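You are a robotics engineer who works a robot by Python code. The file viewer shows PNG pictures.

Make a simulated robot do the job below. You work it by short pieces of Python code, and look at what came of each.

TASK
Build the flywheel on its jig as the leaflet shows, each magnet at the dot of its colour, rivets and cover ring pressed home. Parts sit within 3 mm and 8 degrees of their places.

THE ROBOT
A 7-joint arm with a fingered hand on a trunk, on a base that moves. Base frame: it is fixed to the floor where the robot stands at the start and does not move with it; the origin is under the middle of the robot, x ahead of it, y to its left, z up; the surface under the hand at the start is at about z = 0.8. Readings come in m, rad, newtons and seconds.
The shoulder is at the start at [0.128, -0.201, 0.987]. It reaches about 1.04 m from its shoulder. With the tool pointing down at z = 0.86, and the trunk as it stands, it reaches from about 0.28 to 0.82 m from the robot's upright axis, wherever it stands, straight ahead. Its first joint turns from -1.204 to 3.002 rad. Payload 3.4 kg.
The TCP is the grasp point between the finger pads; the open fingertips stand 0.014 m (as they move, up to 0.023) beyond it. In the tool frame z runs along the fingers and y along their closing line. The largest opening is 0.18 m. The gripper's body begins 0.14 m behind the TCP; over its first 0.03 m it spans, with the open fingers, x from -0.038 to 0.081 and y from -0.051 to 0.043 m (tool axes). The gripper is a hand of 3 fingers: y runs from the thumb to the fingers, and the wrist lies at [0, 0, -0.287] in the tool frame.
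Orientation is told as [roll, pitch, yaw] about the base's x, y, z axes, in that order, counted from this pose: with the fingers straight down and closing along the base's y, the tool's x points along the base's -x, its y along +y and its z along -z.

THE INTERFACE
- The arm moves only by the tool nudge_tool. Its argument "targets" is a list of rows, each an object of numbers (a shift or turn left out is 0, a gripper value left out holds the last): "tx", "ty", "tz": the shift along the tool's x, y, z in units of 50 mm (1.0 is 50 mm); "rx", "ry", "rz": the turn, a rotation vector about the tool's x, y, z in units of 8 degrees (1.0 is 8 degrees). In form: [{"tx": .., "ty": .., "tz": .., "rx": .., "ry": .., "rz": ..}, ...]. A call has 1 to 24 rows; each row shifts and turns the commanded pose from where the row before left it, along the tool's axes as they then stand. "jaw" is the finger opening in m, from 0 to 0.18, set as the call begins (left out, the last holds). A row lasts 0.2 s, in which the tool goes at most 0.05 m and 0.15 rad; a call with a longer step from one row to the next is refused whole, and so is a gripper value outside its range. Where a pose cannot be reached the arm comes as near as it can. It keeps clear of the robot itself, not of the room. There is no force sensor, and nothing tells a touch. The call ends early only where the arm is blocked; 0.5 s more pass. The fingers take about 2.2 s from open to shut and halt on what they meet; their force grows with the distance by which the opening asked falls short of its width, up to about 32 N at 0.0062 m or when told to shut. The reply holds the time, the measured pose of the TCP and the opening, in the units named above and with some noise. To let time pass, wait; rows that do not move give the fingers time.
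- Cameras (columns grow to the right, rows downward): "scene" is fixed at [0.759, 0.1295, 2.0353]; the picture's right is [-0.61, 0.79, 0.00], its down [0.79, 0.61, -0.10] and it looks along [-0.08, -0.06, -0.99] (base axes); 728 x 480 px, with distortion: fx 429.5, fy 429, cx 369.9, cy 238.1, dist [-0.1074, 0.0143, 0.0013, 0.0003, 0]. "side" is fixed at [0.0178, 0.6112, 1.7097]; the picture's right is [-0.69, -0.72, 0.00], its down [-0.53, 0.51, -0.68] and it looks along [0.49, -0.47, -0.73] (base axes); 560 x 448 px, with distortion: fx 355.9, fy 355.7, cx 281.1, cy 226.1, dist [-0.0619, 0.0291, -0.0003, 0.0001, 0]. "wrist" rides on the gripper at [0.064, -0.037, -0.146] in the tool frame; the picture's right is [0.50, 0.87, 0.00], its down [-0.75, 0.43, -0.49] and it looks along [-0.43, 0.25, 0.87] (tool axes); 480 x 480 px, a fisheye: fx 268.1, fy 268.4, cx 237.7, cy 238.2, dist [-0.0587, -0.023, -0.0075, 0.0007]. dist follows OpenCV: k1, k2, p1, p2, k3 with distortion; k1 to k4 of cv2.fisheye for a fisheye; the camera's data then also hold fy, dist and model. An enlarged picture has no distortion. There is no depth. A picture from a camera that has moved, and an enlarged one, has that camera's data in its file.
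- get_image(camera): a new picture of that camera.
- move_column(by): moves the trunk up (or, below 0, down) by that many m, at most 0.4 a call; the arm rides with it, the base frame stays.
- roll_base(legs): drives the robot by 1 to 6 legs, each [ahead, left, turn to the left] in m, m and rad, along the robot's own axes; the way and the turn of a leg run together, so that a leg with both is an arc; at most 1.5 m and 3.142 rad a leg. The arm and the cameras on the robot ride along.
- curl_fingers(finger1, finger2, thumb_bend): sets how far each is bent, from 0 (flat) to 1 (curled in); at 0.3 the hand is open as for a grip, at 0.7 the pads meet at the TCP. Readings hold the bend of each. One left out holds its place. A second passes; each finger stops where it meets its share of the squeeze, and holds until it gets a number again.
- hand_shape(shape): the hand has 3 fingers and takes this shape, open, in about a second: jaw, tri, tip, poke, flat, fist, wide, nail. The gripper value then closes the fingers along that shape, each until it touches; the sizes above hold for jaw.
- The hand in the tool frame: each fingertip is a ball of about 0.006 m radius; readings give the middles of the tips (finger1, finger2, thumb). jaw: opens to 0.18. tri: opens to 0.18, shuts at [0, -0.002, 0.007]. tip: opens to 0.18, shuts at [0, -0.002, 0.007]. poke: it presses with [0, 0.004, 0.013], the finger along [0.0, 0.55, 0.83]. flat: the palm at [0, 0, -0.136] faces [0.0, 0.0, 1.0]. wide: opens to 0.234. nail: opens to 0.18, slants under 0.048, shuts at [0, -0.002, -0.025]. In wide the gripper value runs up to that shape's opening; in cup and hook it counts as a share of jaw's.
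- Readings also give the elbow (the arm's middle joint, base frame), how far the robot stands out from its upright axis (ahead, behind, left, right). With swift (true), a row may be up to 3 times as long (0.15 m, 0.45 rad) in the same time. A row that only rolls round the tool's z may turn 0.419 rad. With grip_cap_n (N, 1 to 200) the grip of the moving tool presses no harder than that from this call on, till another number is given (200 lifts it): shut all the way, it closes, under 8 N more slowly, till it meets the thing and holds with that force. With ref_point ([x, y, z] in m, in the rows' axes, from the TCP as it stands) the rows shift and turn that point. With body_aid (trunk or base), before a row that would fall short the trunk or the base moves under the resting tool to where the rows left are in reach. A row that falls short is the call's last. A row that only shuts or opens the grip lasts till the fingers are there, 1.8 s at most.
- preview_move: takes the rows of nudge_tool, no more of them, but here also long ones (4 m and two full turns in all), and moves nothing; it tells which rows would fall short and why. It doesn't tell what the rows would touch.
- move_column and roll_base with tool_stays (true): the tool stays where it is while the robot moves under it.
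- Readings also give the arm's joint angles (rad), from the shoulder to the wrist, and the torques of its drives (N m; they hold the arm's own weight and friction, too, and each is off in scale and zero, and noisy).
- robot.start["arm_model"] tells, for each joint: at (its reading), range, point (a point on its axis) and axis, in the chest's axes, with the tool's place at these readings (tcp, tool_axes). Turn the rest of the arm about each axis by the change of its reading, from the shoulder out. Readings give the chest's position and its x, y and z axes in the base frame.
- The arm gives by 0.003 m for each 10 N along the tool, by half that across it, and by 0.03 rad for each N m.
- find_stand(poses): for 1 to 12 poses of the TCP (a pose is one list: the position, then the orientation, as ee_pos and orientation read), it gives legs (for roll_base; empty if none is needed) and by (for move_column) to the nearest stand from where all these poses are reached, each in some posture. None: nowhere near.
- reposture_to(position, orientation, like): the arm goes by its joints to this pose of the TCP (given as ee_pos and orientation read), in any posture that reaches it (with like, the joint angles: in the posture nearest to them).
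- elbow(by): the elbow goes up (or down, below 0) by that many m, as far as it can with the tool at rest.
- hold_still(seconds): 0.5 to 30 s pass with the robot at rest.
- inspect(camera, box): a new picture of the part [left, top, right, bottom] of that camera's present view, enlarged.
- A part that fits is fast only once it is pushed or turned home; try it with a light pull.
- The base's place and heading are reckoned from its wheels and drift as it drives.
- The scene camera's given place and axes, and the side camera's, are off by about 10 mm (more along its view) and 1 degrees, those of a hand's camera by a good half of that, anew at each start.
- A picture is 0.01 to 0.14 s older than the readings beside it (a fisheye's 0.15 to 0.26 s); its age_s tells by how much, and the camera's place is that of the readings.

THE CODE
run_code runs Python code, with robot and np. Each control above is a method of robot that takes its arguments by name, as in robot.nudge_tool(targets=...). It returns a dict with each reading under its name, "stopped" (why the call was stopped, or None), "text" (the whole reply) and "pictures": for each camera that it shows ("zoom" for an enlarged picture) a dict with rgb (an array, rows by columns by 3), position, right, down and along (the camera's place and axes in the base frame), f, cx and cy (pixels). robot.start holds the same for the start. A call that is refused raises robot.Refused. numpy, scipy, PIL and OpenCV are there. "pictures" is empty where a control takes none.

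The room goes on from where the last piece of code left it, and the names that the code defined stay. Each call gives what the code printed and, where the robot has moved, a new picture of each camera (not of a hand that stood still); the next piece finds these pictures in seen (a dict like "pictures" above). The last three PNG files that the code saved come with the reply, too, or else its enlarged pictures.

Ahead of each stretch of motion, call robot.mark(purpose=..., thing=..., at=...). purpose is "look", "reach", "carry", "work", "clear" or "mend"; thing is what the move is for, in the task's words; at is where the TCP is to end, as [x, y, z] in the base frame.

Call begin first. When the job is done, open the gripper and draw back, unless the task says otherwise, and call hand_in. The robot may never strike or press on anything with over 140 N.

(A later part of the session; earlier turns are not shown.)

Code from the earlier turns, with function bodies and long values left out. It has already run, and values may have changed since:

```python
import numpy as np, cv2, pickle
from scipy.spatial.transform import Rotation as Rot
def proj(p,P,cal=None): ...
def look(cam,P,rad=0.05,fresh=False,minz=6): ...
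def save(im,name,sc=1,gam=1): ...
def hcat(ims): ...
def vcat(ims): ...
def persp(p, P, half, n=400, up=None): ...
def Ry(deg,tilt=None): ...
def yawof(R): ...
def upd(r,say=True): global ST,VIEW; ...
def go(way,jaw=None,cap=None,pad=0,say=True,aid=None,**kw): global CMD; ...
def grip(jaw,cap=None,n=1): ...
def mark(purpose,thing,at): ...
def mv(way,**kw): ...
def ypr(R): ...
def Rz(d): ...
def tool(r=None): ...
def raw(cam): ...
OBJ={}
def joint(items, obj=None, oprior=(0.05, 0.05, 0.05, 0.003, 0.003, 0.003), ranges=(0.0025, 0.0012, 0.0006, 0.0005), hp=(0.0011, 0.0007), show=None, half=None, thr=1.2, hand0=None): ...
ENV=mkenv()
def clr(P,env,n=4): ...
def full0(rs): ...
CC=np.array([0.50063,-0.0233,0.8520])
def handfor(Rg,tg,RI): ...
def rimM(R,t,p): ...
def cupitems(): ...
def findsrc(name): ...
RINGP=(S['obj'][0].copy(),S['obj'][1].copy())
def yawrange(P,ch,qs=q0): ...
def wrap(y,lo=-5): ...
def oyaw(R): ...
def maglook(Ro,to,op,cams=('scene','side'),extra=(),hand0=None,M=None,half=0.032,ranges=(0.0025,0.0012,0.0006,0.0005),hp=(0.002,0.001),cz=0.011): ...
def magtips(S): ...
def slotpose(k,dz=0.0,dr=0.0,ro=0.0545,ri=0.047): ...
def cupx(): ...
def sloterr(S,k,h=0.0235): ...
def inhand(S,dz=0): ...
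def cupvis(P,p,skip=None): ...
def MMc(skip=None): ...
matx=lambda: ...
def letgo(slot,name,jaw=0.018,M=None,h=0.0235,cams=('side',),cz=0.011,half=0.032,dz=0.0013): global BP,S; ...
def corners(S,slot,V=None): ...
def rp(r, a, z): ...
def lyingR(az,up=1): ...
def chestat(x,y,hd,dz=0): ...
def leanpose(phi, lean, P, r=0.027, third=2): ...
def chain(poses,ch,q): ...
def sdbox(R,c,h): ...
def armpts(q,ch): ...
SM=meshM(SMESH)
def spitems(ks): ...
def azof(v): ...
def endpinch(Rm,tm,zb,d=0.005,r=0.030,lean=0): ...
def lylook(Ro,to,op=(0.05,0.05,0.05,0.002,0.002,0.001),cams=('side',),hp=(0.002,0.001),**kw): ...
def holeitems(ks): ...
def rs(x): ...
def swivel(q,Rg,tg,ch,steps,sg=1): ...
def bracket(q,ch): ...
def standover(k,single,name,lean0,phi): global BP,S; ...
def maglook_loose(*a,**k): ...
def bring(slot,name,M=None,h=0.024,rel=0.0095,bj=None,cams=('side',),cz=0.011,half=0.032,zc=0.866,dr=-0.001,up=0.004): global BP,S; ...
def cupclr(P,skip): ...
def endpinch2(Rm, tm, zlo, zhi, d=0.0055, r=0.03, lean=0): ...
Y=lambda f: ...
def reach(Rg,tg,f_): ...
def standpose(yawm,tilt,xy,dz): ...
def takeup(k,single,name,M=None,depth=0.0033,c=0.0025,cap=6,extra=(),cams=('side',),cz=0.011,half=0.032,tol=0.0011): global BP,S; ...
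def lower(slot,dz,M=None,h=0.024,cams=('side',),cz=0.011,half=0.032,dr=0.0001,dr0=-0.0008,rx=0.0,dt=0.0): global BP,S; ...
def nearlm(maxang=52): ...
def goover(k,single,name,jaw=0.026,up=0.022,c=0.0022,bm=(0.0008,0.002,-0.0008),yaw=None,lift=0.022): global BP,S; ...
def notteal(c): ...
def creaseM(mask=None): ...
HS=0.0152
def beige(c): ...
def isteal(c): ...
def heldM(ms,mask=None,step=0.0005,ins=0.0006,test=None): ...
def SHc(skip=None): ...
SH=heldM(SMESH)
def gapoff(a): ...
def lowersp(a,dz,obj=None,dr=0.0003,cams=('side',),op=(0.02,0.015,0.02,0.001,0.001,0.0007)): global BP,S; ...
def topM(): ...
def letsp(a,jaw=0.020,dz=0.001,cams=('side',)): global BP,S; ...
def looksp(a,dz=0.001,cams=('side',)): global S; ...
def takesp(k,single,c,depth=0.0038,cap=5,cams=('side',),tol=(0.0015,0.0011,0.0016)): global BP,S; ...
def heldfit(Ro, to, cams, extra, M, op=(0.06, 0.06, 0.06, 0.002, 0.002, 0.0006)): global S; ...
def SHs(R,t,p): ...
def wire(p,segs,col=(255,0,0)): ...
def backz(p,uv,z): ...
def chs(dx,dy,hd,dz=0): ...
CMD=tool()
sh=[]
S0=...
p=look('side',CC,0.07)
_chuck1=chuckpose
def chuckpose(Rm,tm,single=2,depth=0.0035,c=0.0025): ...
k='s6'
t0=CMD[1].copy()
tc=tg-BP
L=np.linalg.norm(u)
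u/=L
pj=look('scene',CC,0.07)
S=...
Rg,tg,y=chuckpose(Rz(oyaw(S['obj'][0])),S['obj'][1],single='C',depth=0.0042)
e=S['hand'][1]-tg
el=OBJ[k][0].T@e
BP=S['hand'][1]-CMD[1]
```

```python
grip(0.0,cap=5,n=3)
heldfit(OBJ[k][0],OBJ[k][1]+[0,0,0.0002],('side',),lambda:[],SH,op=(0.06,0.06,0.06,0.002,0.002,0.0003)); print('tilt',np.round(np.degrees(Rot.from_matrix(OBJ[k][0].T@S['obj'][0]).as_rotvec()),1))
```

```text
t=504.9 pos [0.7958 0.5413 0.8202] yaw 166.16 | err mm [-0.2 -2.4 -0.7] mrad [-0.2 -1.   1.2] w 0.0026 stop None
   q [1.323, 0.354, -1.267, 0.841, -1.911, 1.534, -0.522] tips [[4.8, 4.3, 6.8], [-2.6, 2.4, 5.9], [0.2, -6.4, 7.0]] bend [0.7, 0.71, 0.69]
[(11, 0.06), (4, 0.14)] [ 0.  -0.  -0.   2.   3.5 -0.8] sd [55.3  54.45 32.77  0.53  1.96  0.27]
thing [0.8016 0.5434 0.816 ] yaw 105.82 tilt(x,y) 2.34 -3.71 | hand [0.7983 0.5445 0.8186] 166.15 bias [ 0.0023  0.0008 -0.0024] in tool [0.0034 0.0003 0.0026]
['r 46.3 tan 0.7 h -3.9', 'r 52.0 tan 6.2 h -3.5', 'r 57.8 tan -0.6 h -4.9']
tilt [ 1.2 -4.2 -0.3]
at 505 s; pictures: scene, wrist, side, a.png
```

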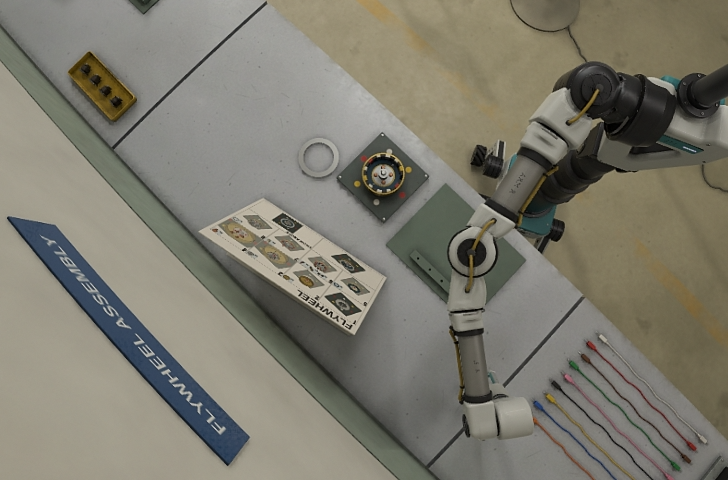

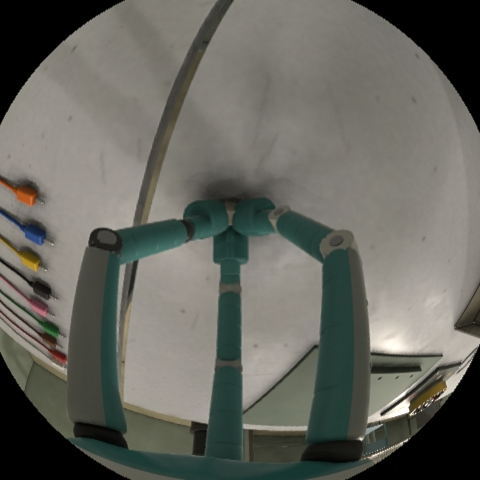

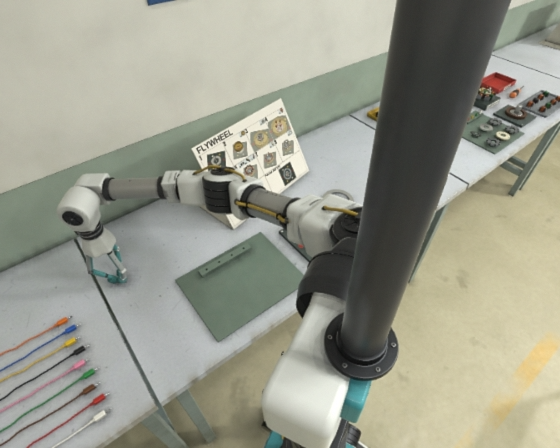

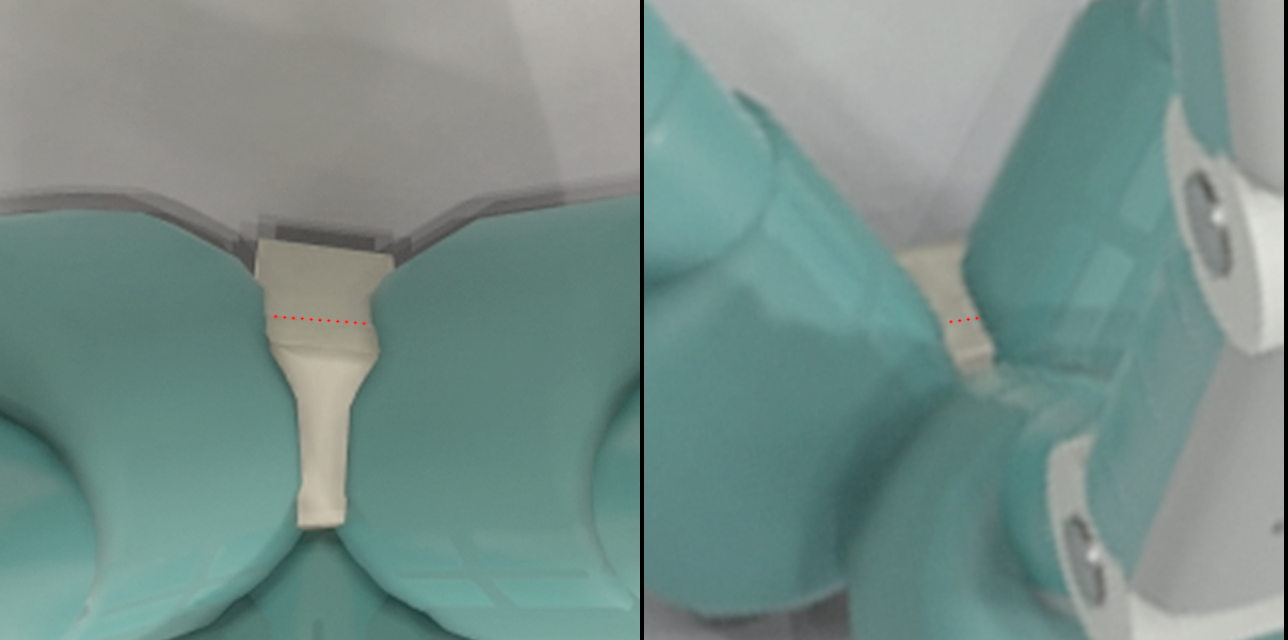

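```python
Ro,to=OBJ[k]
S=maglook(Ro,to-Ro[:,1]*0.0045,(0.06,0.06,0.06,0.002,0.002,0.0003),cams=('side',),extra=(),hand0=CMD[1]+BP,M=SH,cz=0.007,half=0.018,hp=(0.001,0.0003),ranges=(0.002,0.0015,0.001,0.0005))
magtips(S); print('tilt',np.round(np.degrees(Rot.from_matrix(Ro.T@S['obj'][0]).as_rotvec()),1),Ro.T@(S['obj'][1]-to))
```

```text
[(28, 0.02), (6, 0.12)] [ 0.  -0.1 -0.   2.3  3.6 -0.9] sd [22.53 11.3  17.5   0.23  0.26  0.21]
thing [0.8068 0.5469 0.8162] yaw 105.10 tilt(x,y) 5.47 2.38 | hand [0.7986 0.5447 0.8185] 166.15 bias [ 0.0026  0.001  -0.0025] in tool [ 0.0074 -0.0041  0.0023]
['r 45.1 tan 5.9 h -5.2', 'r 51.3 tan 11.5 h -4.8', 'r 56.5 tan 4.7 h -5.1']
tilt [ 5.9  0.8 -1. ] [-0.     -0.0055  0.0005]
at 505 s; pictures: a.png
```

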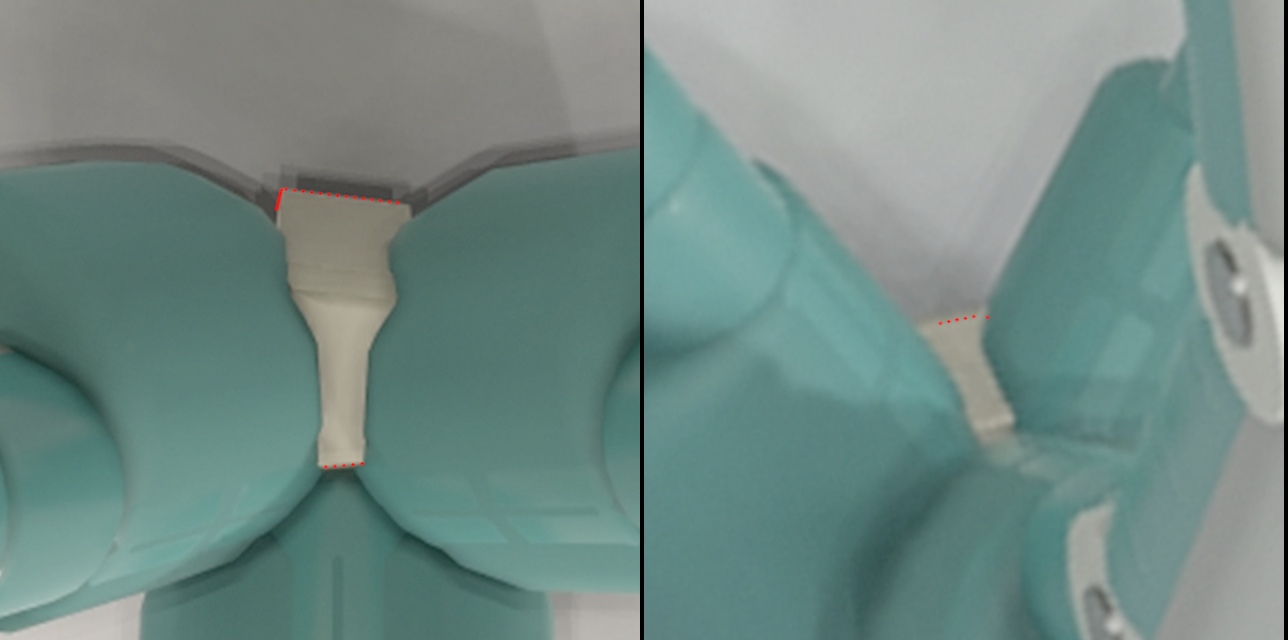

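```python
foot=S['obj'][1]-S['obj'][0][:,2]*HS
OBJ[k]=(Rz(oyaw(S['obj'][0])),np.r_[foot[:2],0.8157]); print(Ro.T@(OBJ[k][1]-to))
Rg,tg,y=chuckpose(*OBJ[k],single='C',depth=0.0044); tg=tg-OBJ[k][0][:,1]*0.0004
BP=np.array([0.0023,0.0009,-0.0023]); d=tg-BP-CMD[1]; d[2]=0; dl=CMD[0].T@d; print(d)
mark('mend','spacer',tg)
row={'tx':dl[0]/0.1,'ty':dl[1]/0.1,'tz':dl[2]/0.1}
r=robot.nudge_tool(targets=[{},{},row,row,{},{},{}],jaw=0.018)
CMD=(CMD[0],CMD[1]+d); upd(r)
S=maglook(*OBJ[k],(0.002,0.002,0.05,0.001,0.001,0.0002),cams=('side',),extra=(),hand0=CMD[1]+BP,M=SM,cz=0.007,half=0.02,hp=(0.002,0.0012))
Rg,tg,y=chuckpose(Rz(oyaw(S['obj'][0])),S['obj'][1],single='C',depth=0.0044)
e=S['hand'][1]-tg; el=OBJ[k][0].T@e; print('arrival error (rad,tan,z)',np.round(el*1000,1)); BP=S['hand'][1]-CMD[1]; magtips(S)
```

```text
[-0.0002 -0.004   0.    ]
[0.004  0.0011 0.    ]
t=507.5 pos [0.801  0.5446 0.8199] yaw 166.16 | err mm [ 1.  -0.2 -1. ] mrad [-0.2 -1.   1.2] w 0.0192 stop None
   q [1.326, 0.342, -1.267, 0.813, -1.911, 1.529, -0.538] tips [[12.4, 8.1, 6.8], [-12.8, 6.9, 6.9], [0.5, -15.7, 7.8]] bend [0.66, 0.66, 0.65]
[(90, 0.03), (61, 0.05)] [-0.3 -0.1  0.   2.   2.1 -1.7] sd [1.89 1.98 5.67 0.23 0.06 0.19]
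thing [0.8056 0.5464 0.8157] yaw 103.93 tilt(x,y) 0.00 -0.02 | hand [0.8024 0.5455 0.8183] 166.17 bias [ 0.0024  0.0007 -0.0027] in tool [ 0.0029 -0.0017  0.0025]
arrival error (rad,tan,z) [-0.4 -0.1 -0.1]
['r 37.8 tan -3.8 h -4.2', 'r 53.5 tan 17.9 h -4.4', 'r 64.4 tan -4.4 h -5.3']
at 508 s; pictures: scene, wrist, side, a.png
```

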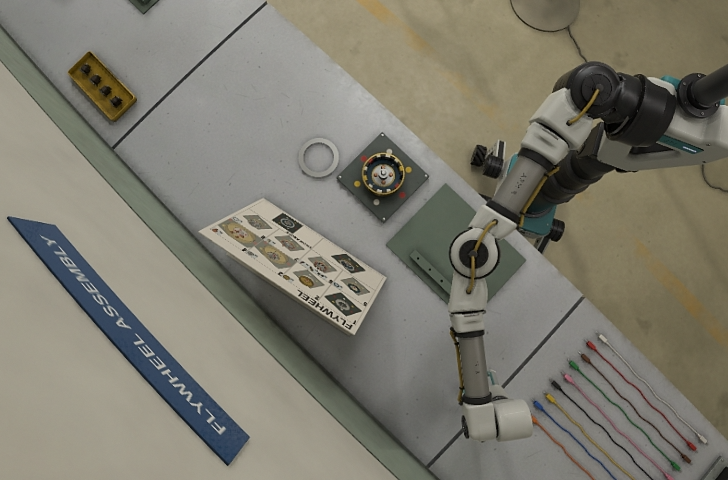

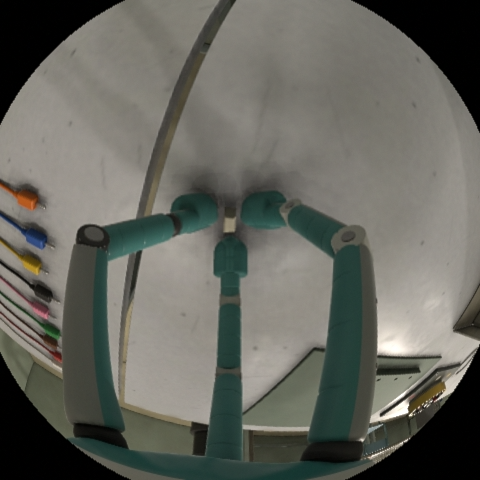

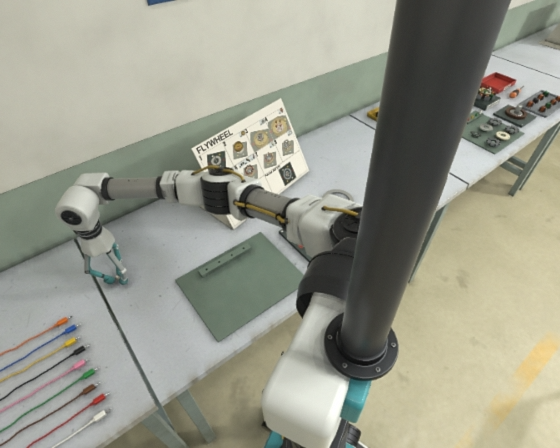

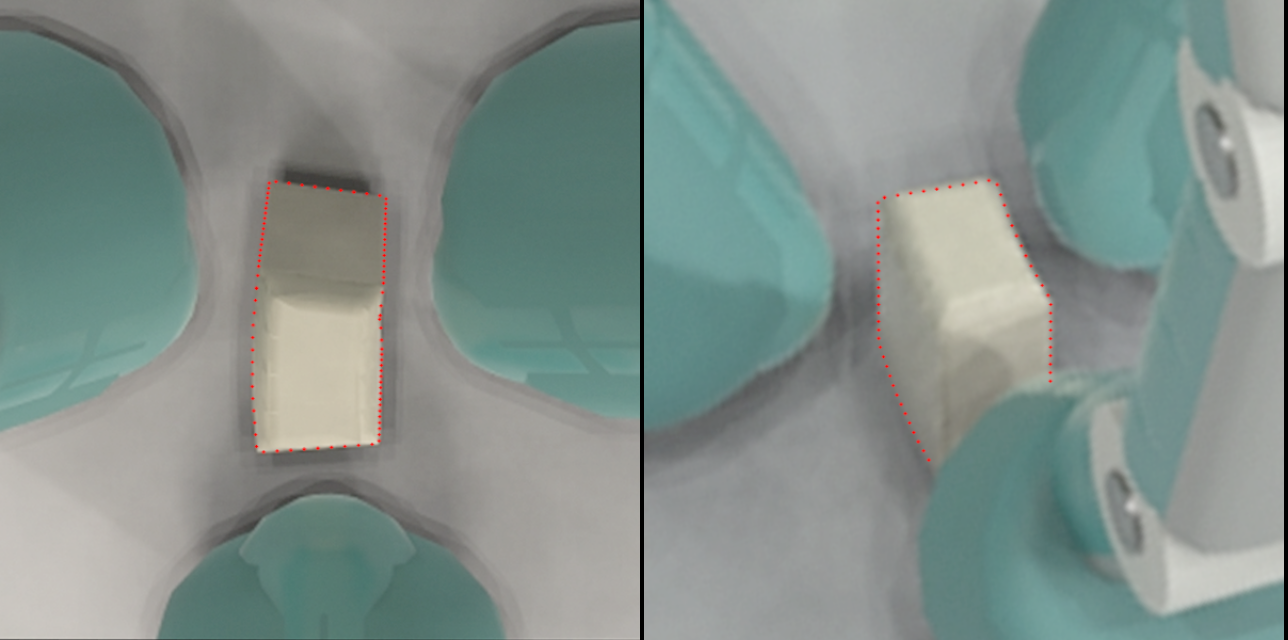

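```python
OBJ[k]=(Rz(oyaw(S['obj'][0])),S['obj'][1].copy()); Ro,to=OBJ[k]
mark('reach','spacer',CMD[1]+BP)
grip(0.0055,cap=5,n=4)
heldfit(Ro,to+[0,0,0.0002],('side',),lambda:[],SH,op=(0.06,0.06,0.06,0.002,0.002,0.0003)); print('tilt',np.round(np.degrees(Rot.from_matrix(Ro.T@S['obj'][0]).as_rotvec()),1),Ro.T@(S['obj'][1]-to))
```

```text
t=508.9 pos [0.8011 0.5444 0.8194] yaw 166.16 | err mm [ 1.1 -0.4 -1.5] mrad [-0.2 -1.   1.2] w 0.0088 stop None
   q [1.326, 0.344, -1.267, 0.813, -1.911, 1.529, -0.538] tips [[6.9, 5.1, 6.7], [-5.8, 3.5, 6.0], [0.1, -10.1, 7.4]] bend [0.69, 0.7, 0.68]
[(38, 0.02), (29, 0.04)] [ 0.  -0.   0.1  2.5  2.5 -1.3] sd [35.14 11.02 16.35  0.26  0.09  0.26]
thing [0.8063 0.5472 0.8161] yaw 104.20 tilt(x,y) 2.91 3.82 | hand [0.8029 0.5457 0.8182] 166.17 bias [ 0.0029  0.0009 -0.0028] in tool [ 0.0029 -0.0023  0.002 ]
['r 42.6 tan -0.3 h -5.1', 'r 50.9 tan 10.2 h -4.7', 'r 59.2 tan -1.5 h -4.9']
tilt [3.8 3.  0.3] [ 0.0006 -0.0008  0.0004]
at 509 s; pictures: scene, wrist, side, a.png
```

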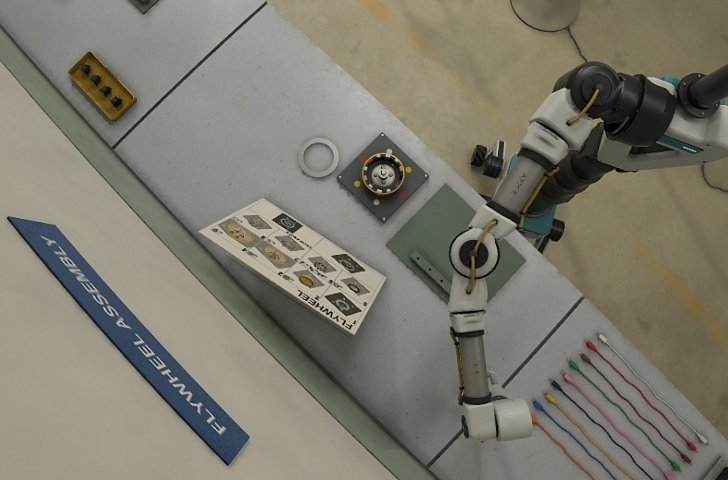

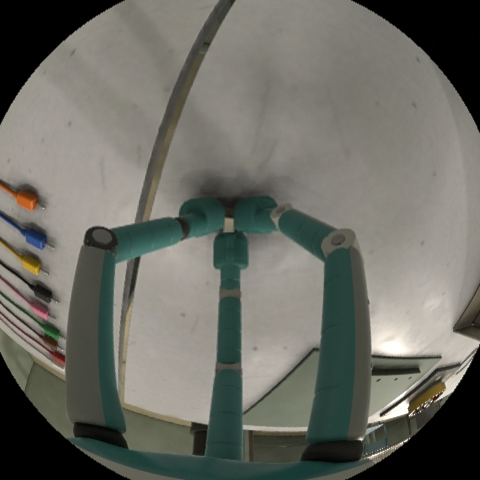

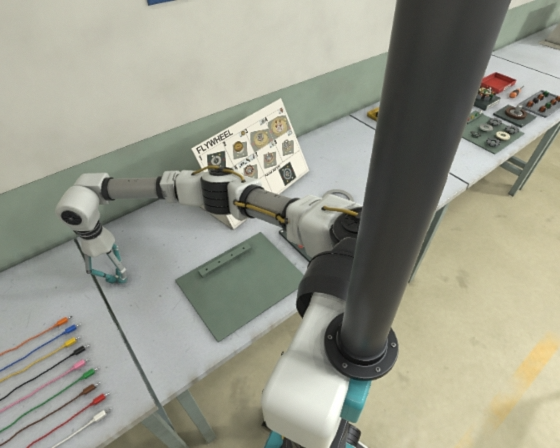

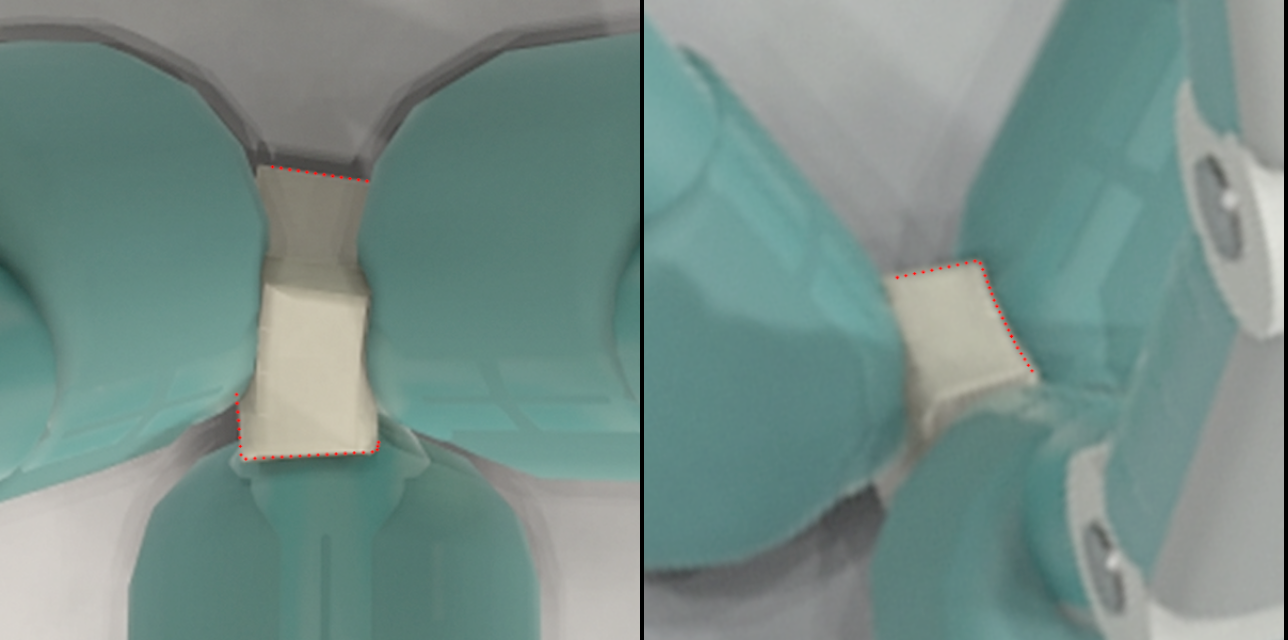

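```python
bring(120,'spacer',M=SHc(),h=HS,cz=0.007,half=0.02,up=0.006,dr=-0.0003,rel=0.0125,bj=(0.0005,0.0015,-0.0012))
```

```text
t=513.9 pos [0.4756 0.0185 0.877 ] yaw 175.85 | err mm [-0.2 -0.7  0.9] mrad [-2.5  5.5 -2.9] w 0.008 stop None
   q [1.084, 2.121, -1.518, 2.122, -1.489, 1.031, -1.168] tips [[7.3, 4.1, 7.0], [-5.6, 4.8, 6.9], [0.1, -10.1, 7.4]] bend [0.69, 0.7, 0.68]
[(39, 0.04), (23, 0.09), (48, 0.05), (27, 0.05), (6, 0.07), (30, 0.05)] [-1.1  0.2 -2.7 -2.4  1.4 -1.1] sd [12.21  9.73 13.53  0.12  0.13  0.13]
thing [0.4772 0.0214 0.8735] yaw 115.57 tilt(x,y) -2.93 2.50 | hand [0.4738 0.0186 0.8754] 175.73 bias [-0.002  -0.0005 -0.0007] in tool [ 0.0031 -0.0029  0.0022]
['r 43.2 tan -0.3 h -5.6', 'r 50.2 tan 11.2 h -5.3', 'r 59.0 tan -1.2 h -4.3']
slot 120 top (rad,tan,z) [-0.75  2.71 21.5 ] bottom [-1.67  2.27  6.33] rot (about rad,tan,z) [-1.61  3.5   1.51]
at 514 s; pictures: scene, wrist, side, a.png
```

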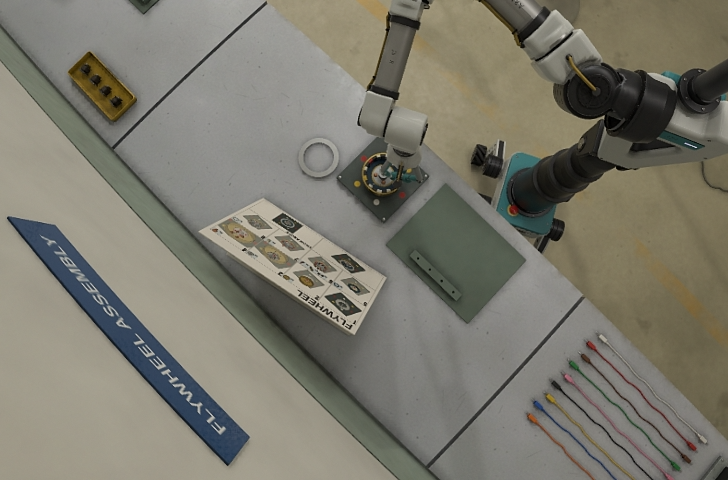

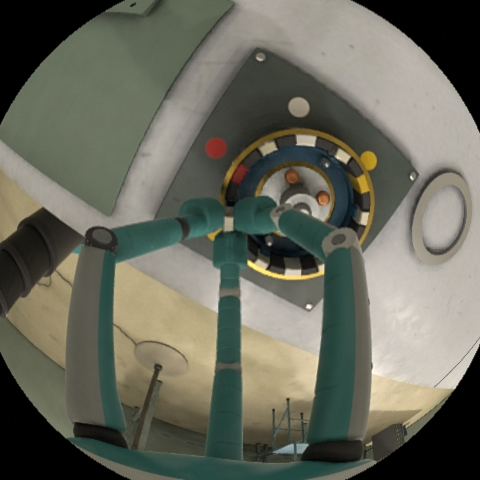

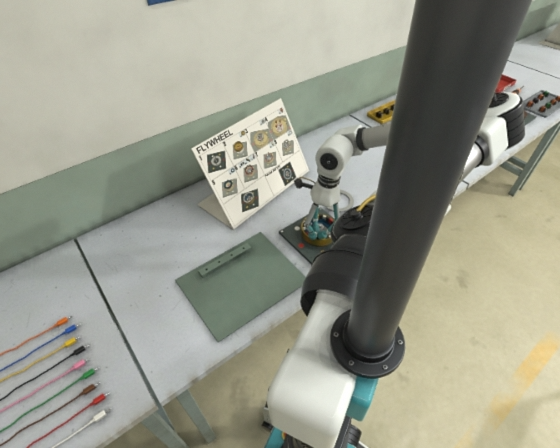

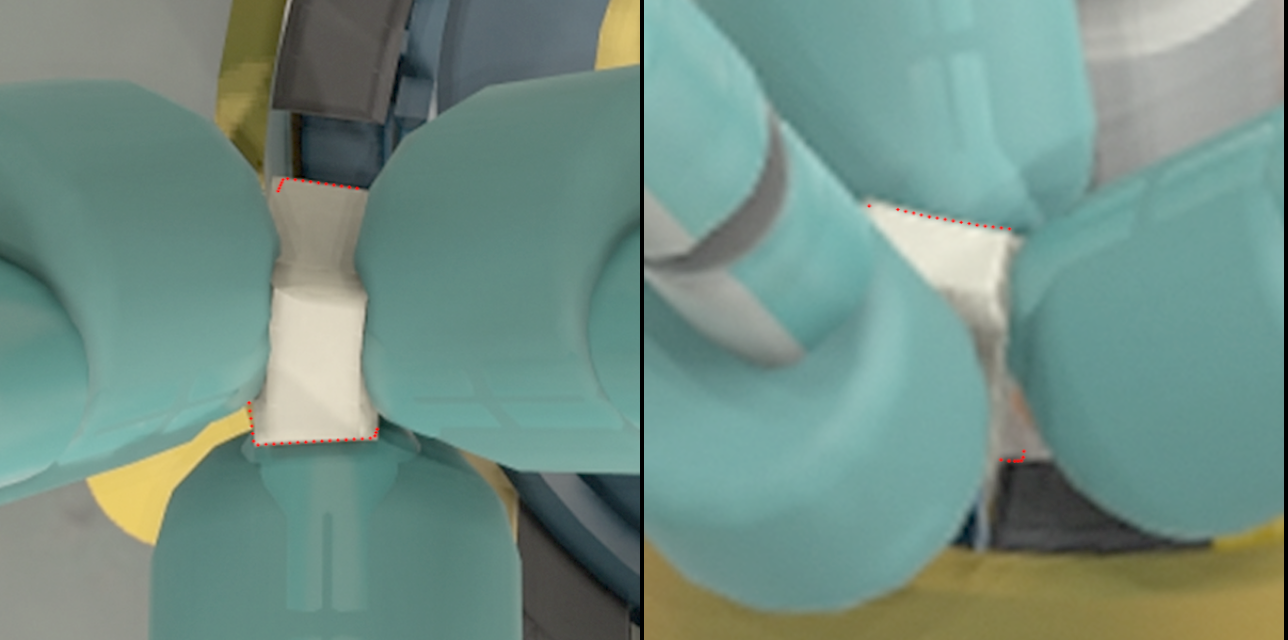

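```python
S1=S; Ro,to=S['obj']
def SHt(R,t,p):
    M=SH(R,t,p)
    return M[M[:,2]>-0.003] if p['cam']=='side' else M
R1=Ro@Rot.from_rotvec([0,np.radians(-3.2),0]).as_matrix()
S=maglook(R1,to,(0.05,0.05,0.05,0.001,0.001,0.0007),cams=('side',),extra=cupx,M=SHt,cz=0.007,half=0.013,ranges=(0.0007,0.0005,0.0004),hand0=S1['hand'][1])
magtips(S); sloterr(S,120,HS); print(np.round(np.degrees(S['sd'][6:9]),1),gapoff(120))
```

```text
[(35, 0.02), (17, 0.02), (49, 0.06), (27, 0.06), (6, 0.06), (30, 0.05)] [-1.5  0.4 -2.7 -2.4  1.5 -1.1] sd [37.32 14.85 17.87  0.12  0.15  0.15]
thing [0.4772 0.0212 0.8734] yaw 114.11 tilt(x,y) -2.17 0.48 | hand [0.4738 0.0187 0.8754] 175.73 bias [-0.002  -0.0005 -0.0007] in tool [ 0.0031 -0.0027  0.0024]
['r 43.2 tan -0.6 h -5.2', 'r 50.0 tan 11.1 h -5.0', 'r 59.1 tan -1.0 h -4.4']
slot 120 top (rad,tan,z) [-0.94  2.76 21.36] bottom [-1.29  2.29  6.17] rot (about rad,tan,z) [-1.78  1.33  0.05]
[2.1 0.9 1. ] 0.0001336176174696618
at 514 s; pictures: a.png
```

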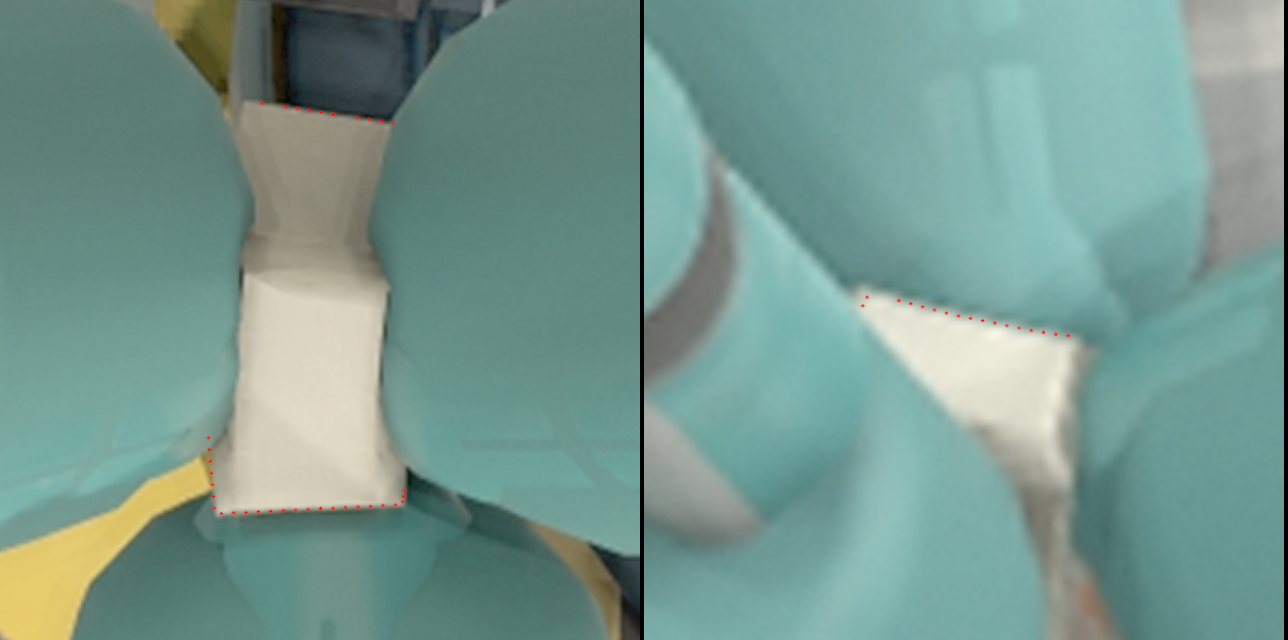

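```python
Ro,to=S['obj']; R1=Ro@Rot.from_rotvec([np.radians(0.6),np.radians(-0.6),0]).as_matrix()
lowersp(120,dz=0.0126,dr=0.0001,obj=(R1,to))
```

```text
t=515.2 pos [0.4776 0.0192 0.8683] yaw 175.75 | err mm [-0.2 -2.   0.8] mrad [ 1.8  1.  -2.8] w 0.0088 stop None
   q [1.077, 2.091, -1.524, 2.094, -1.475, 1.038, -1.175] tips [[5.6, 4.7, 5.8], [-7.0, 3.1, 7.1], [-0.2, -10.1, 6.0]] bend [0.7, 0.7, 0.68]
[(37, 0.15), (8, 0.18), (48, 0.09), (26, 0.04), (30, 0.07)] [-0.7  0.9 -2.  -0.7  2.5  0.4] sd [19.   10.72 16.86  0.14  0.13  0.21]
thing [0.4772 0.0231 0.8627] yaw 112.65 tilt(x,y) -0.78 0.08 | hand [0.4773 0.0211 0.8688] 175.66 bias [-0.0005 -0.0001  0.0013] in tool [-0.0003 -0.0015  0.0062]
['r 42.6 tan -2.4 h -0.2', 'r 50.4 tan 8.0 h -1.3', 'r 58.4 tan -4.0 h 0.9']
slot 120 top (rad,tan,z) [ 0.8   1.98 10.74] bottom [ 0.69  1.8  -4.46] rot (about rad,tan,z) [-0.69  0.38 -1.41]
gap 0.0001336176174696618
at 515 s; pictures: scene, wrist, side, a.png
```

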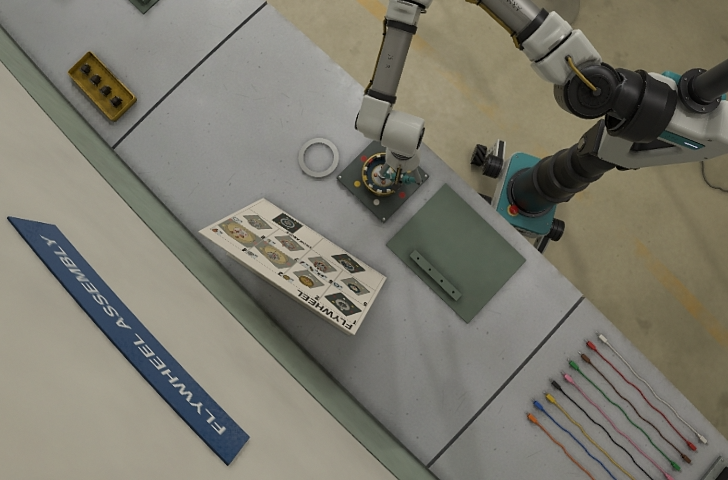

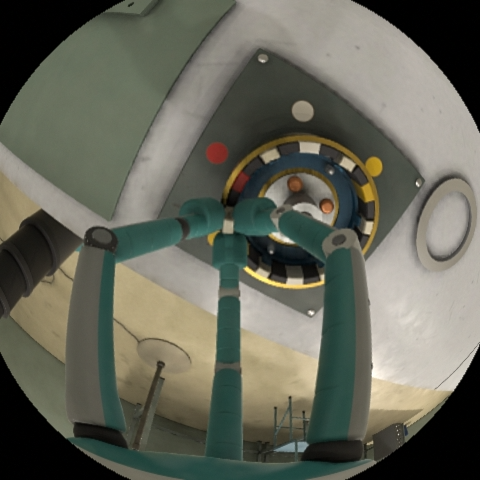

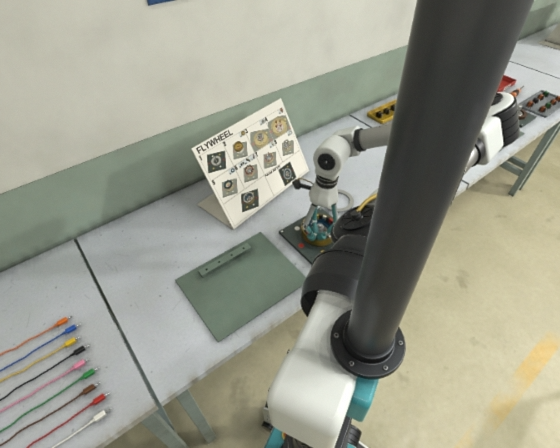

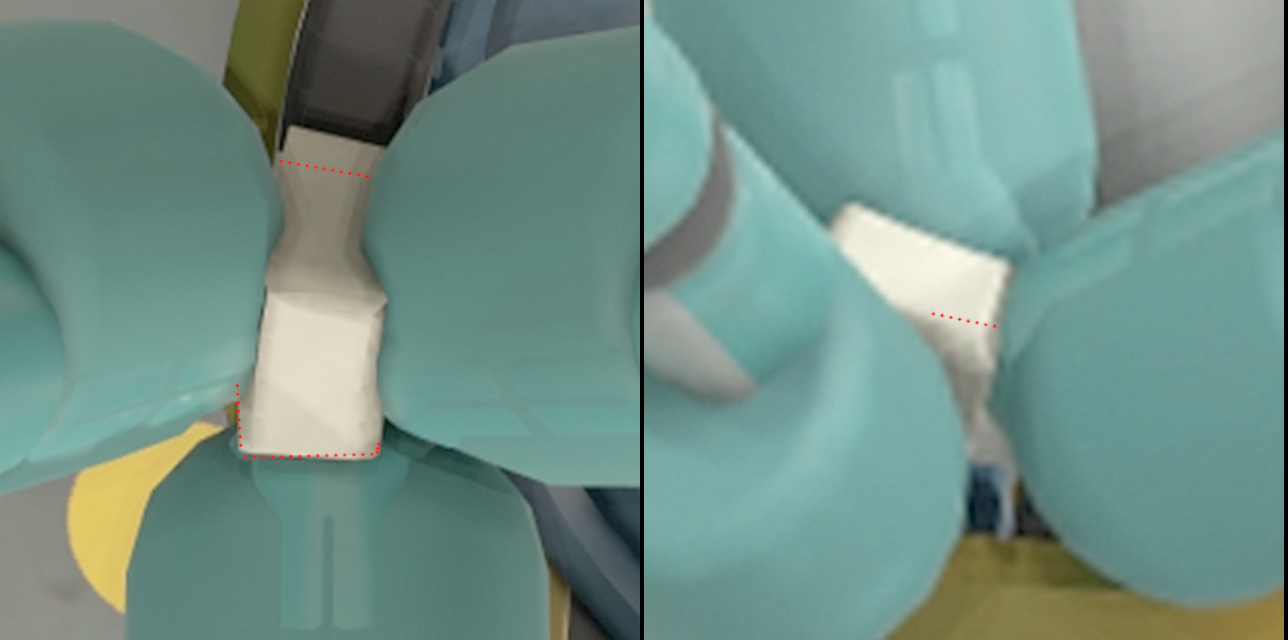

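```python
S2=S; h0=S['hand'][1]; Rs,ts=slotpose(120); best=[]
for c in ('wrist','side'): raw(c)
cen=ts+[0,0,0.009]; ps=[look('wrist',cen,0.02),look('side',cen,0.02)]; ex=cupx()
for ang in (-5,-10,-15,-20):
  for z in (0.0145,0.016,0.0175):
    R1=Rs@Rot.from_rotvec([np.radians(ang),0,0]).as_matrix(); t1=ts+[0,0,z]+Rs[:,1]*(-0.0005-0.005*np.sin(np.radians(ang)))
    try: S1=joint([(ps[0],SH,'obj'),(ps[1],SHt,'obj',0.0003)]+ex,(R1,t1),oprior=(0.1,0.1,0.08,0.002,0.002,0.002),hp=(0.002,0.0007),hand0=h0,ranges=(0.002,0.001,0.0006,0.0005))
    except Exception as e: continue
    best.append((sum(n*np.exp(-(r or 9)/0.08) for n,r in S1['fit'][:2]),ang,z,S1))
best.sort(key=lambda x:-x[0])
for b_ in best[:4]: print(b_[:3],b_[3]['fit'][:2],end=' '); sloterr(b_[3],120,HS)
S=maglook(*best[0][3]['obj'],(0.05,0.05,0.05,0.001,0.001,0.001),cams=('side',),extra=cupx,M=SHt,cz=0.007,half=0.016,ranges=(0.0007,0.0005),hand0=h0)
magtips(S); sloterr(S,120,HS)
```

```text
(np.float64(49.594459247054274), -5, 0.0145) [(41, 0.02), (33, 0.05)] slot 120 top (rad,tan,z) [ 0.03  0.01 16.31] bottom [-0.52 -3.05  1.44] rot (about rad,tan,z) [-11.71   1.6   -4.92]
(np.float64(46.5609521095328), -20, 0.0175) [(54, 0.03), (20, 0.06)] slot 120 top (rad,tan,z) [-0.15  0.24 16.17] bottom [-0.34 -3.03  1.33] rot (about rad,tan,z) [-12.46   0.05  -6.25]
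(np.float64(46.2139872875681), -10, 0.0175) [(39, 0.02), (38, 0.07)] slot 120 top (rad,tan,z) [ 0.14 -0.18 16.5 ] bottom [-0.59 -3.12  1.6 ] rot (about rad,tan,z) [-11.25   2.37  -4.18]
(np.float64(45.32533999192548), -15, 0.0175) [(40, 0.02), (34, 0.07)] slot 120 top (rad,tan,z) [-0.    0.03 16.3 ] bottom [-0.46 -3.05  1.42] rot (about rad,tan,z) [-11.76   1.2   -5.26]
[(40, 0.02), (33, 0.08), (47, 0.08), (27, 0.04), (30, 0.06)] [-0.2  1.2 -2.1 -0.7  2.5  0.5] sd [17.94 12.44 14.15  0.08  0.12  0.11]
thing [0.4793 0.0231 0.8683] yaw 108.46 tilt(x,y) -11.22 -3.59 | hand [0.4773 0.0211 0.8688] 175.66 bias [-0.0005 -0.0001  0.0014] in tool [ 0.0018 -0.0021  0.0008]
['r 43.4 tan 0.1 h -5.7', 'r 51.0 tan 11.1 h -4.6', 'r 59.2 tan -0.5 h -4.8']
slot 120 top (rad,tan,z) [-0.05  0.1  16.26] bottom [-0.4  -3.01  1.38] rot (about rad,tan,z) [-11.85   0.72  -5.58]
at 515 s; pictures: a.png
```

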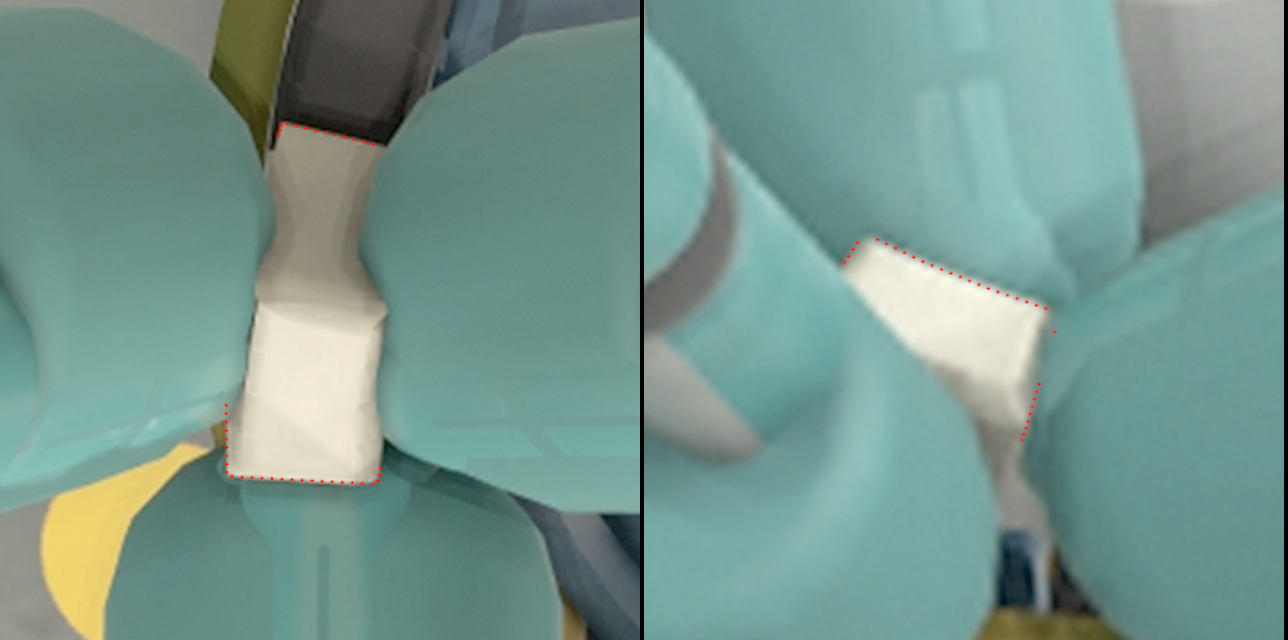

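```python
def unroll(p,a0,z,ha=20,r0=0.040,r1=0.062,sc=30):
    a=np.radians(a0+np.linspace(-ha,ha,int(2*np.radians(ha)*50.75*sc))); r=np.linspace(r1,r0,int((r1-r0)*1000*sc))
    A_,R_=np.meshgrid(a,r); P=np.stack([RINGP[1][0]+R_*np.cos(A_),RINGP[1][1]+R_*np.sin(A_),z+0*A_],-1)
    uv=proj(p,P.reshape(-1,3)).reshape(*A_.shape,2).astype(np.float32)
    im=cv2.remap(p['rgb'],uv[...,0],uv[...,1],cv2.INTER_CUBIC).copy(); W=im.shape[1]
    for d_ in (-6.5,0,6.5): x=int(W/2+np.radians(d_)*50.75*sc); im[::6,x]=(255,0,0)
    return im
Rs,ts=slotpose(120); a0=np.degrees(np.arctan2(*(ts-RINGP[1])[1::-1])); print(a0,ts,RINGP[1],CC)
save(vcat([unroll(pj,a0,0.8527),unroll(pj,a0,0.8536)]),'a.png',gam=0.5)
```

```text
114.05703623744198 [0.4794 0.0232 0.852 ] [ 0.5001 -0.0232  0.8273] [ 0.5006 -0.0233  0.852 ]
at 515 s; pictures: a.png
```

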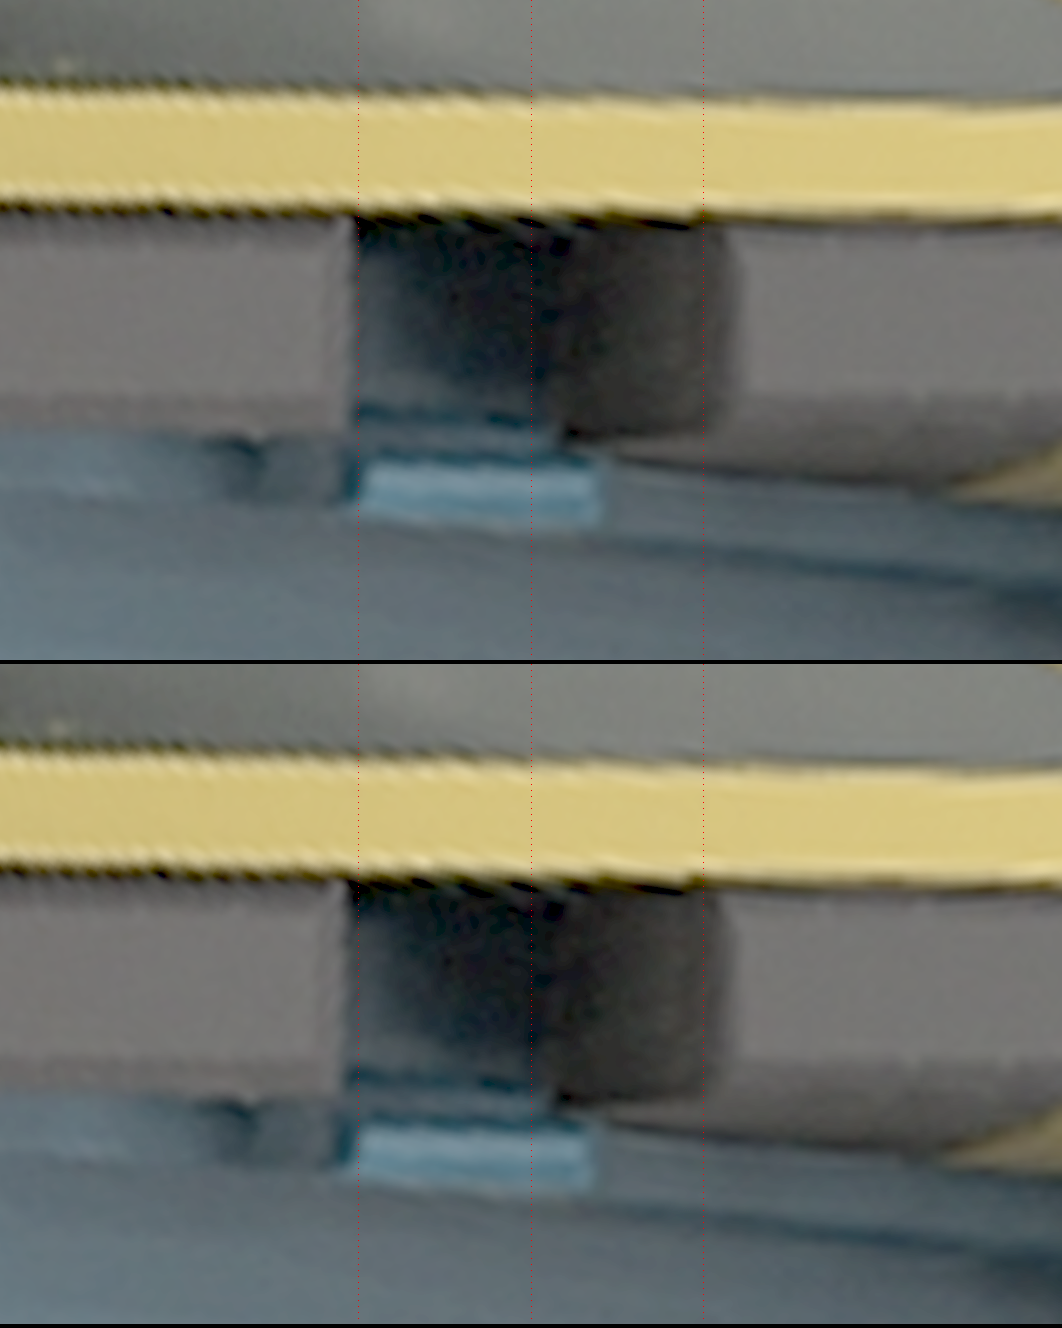

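```python
R,t=S['hand']; Ro,to=S['obj']; RI=(R.T@Ro,R.T@(to-t)); S['RI']=RI
DR=R@CMD[0].T   # measured vs commanded rotation
BP=np.array([-0.0007,-0.0001,-0.0007])
def hp_(dz,dr=0.0,dt=0.0):
    Rs,ts=slotpose(120,dz=dz,dr=dr); Rh,th=handfor(Rs,ts+Rs[:,1]*dt,RI); return th-BP,DR.T@Rh
mark('mend','spacer',hp_(0.0126)[0]+BP)
w1=hp_(HS+0.008,-0.0002); w2=hp_(HS+0.0033,-0.0002); print(w2[0],ypr(w2[1]))
go([(CMD[1]+[0,0,0.0055],CMD[0],0.15),(w1[0],w1[1],0.5),(w2[0],w2[1],0.06)],pad=3,rnd=0.001)
S=maglook(*inhand(S),(0.08,0.05,0.05,0.001,0.001,0.001),cams=('side',),extra=cupx,M=SHt,cz=0.007,half=0.016,ranges=(0.002,0.001,0.0007,0.0005),hand0=CMD[1]+BP)
magtips(S); sloterr(S,120,HS)
```

```text
[0.4785 0.021  0.8723] yaw -178.50 tilt(x,y) -10.30 -0.23
t=518.0 pos [0.4801 0.021  0.8734] yaw -178.84 | err mm [1.6 0.  1.1] mrad [-6.2  0.1  2. ] w 0.0098 stop None
   q [1.009, 1.941, -1.375, 2.009, -1.47, 1.314, -1.175] tips [[7.3, 3.8, 6.2], [-7.2, 4.5, 7.1], [-0.2, -10.1, 6.0]] bend [0.69, 0.7, 0.67]
[(40, 0.05), (15, 0.07), (36, 0.08), (30, 0.07), (30, 0.06)] [ 1.8 -1.  -3.8 -0.7  0.2 -1.8] sd [34.49 16.57 19.33  0.16  0.15  0.14]
thing [0.481  0.0228 0.8686] yaw 117.97 tilt(x,y) 6.09 -0.75 | hand [0.4785 0.0207 0.8708] -179.06 bias [-0.0001 -0.0003 -0.0015] in tool [ 0.0029 -0.0021  0.0017]
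['r 43.6 tan -0.9 h -4.7', 'r 51.1 tan 12.3 h -4.6', 'r 59.4 tan -0.6 h -4.2']
slot 120 top (rad,tan,z) [-1.01 -1.3  16.59] bottom [-0.17  0.1   1.48] rot (about rad,tan,z) [ 5.15 -3.36  3.91]
at 518 s; pictures: scene, wrist, side, a.png
```

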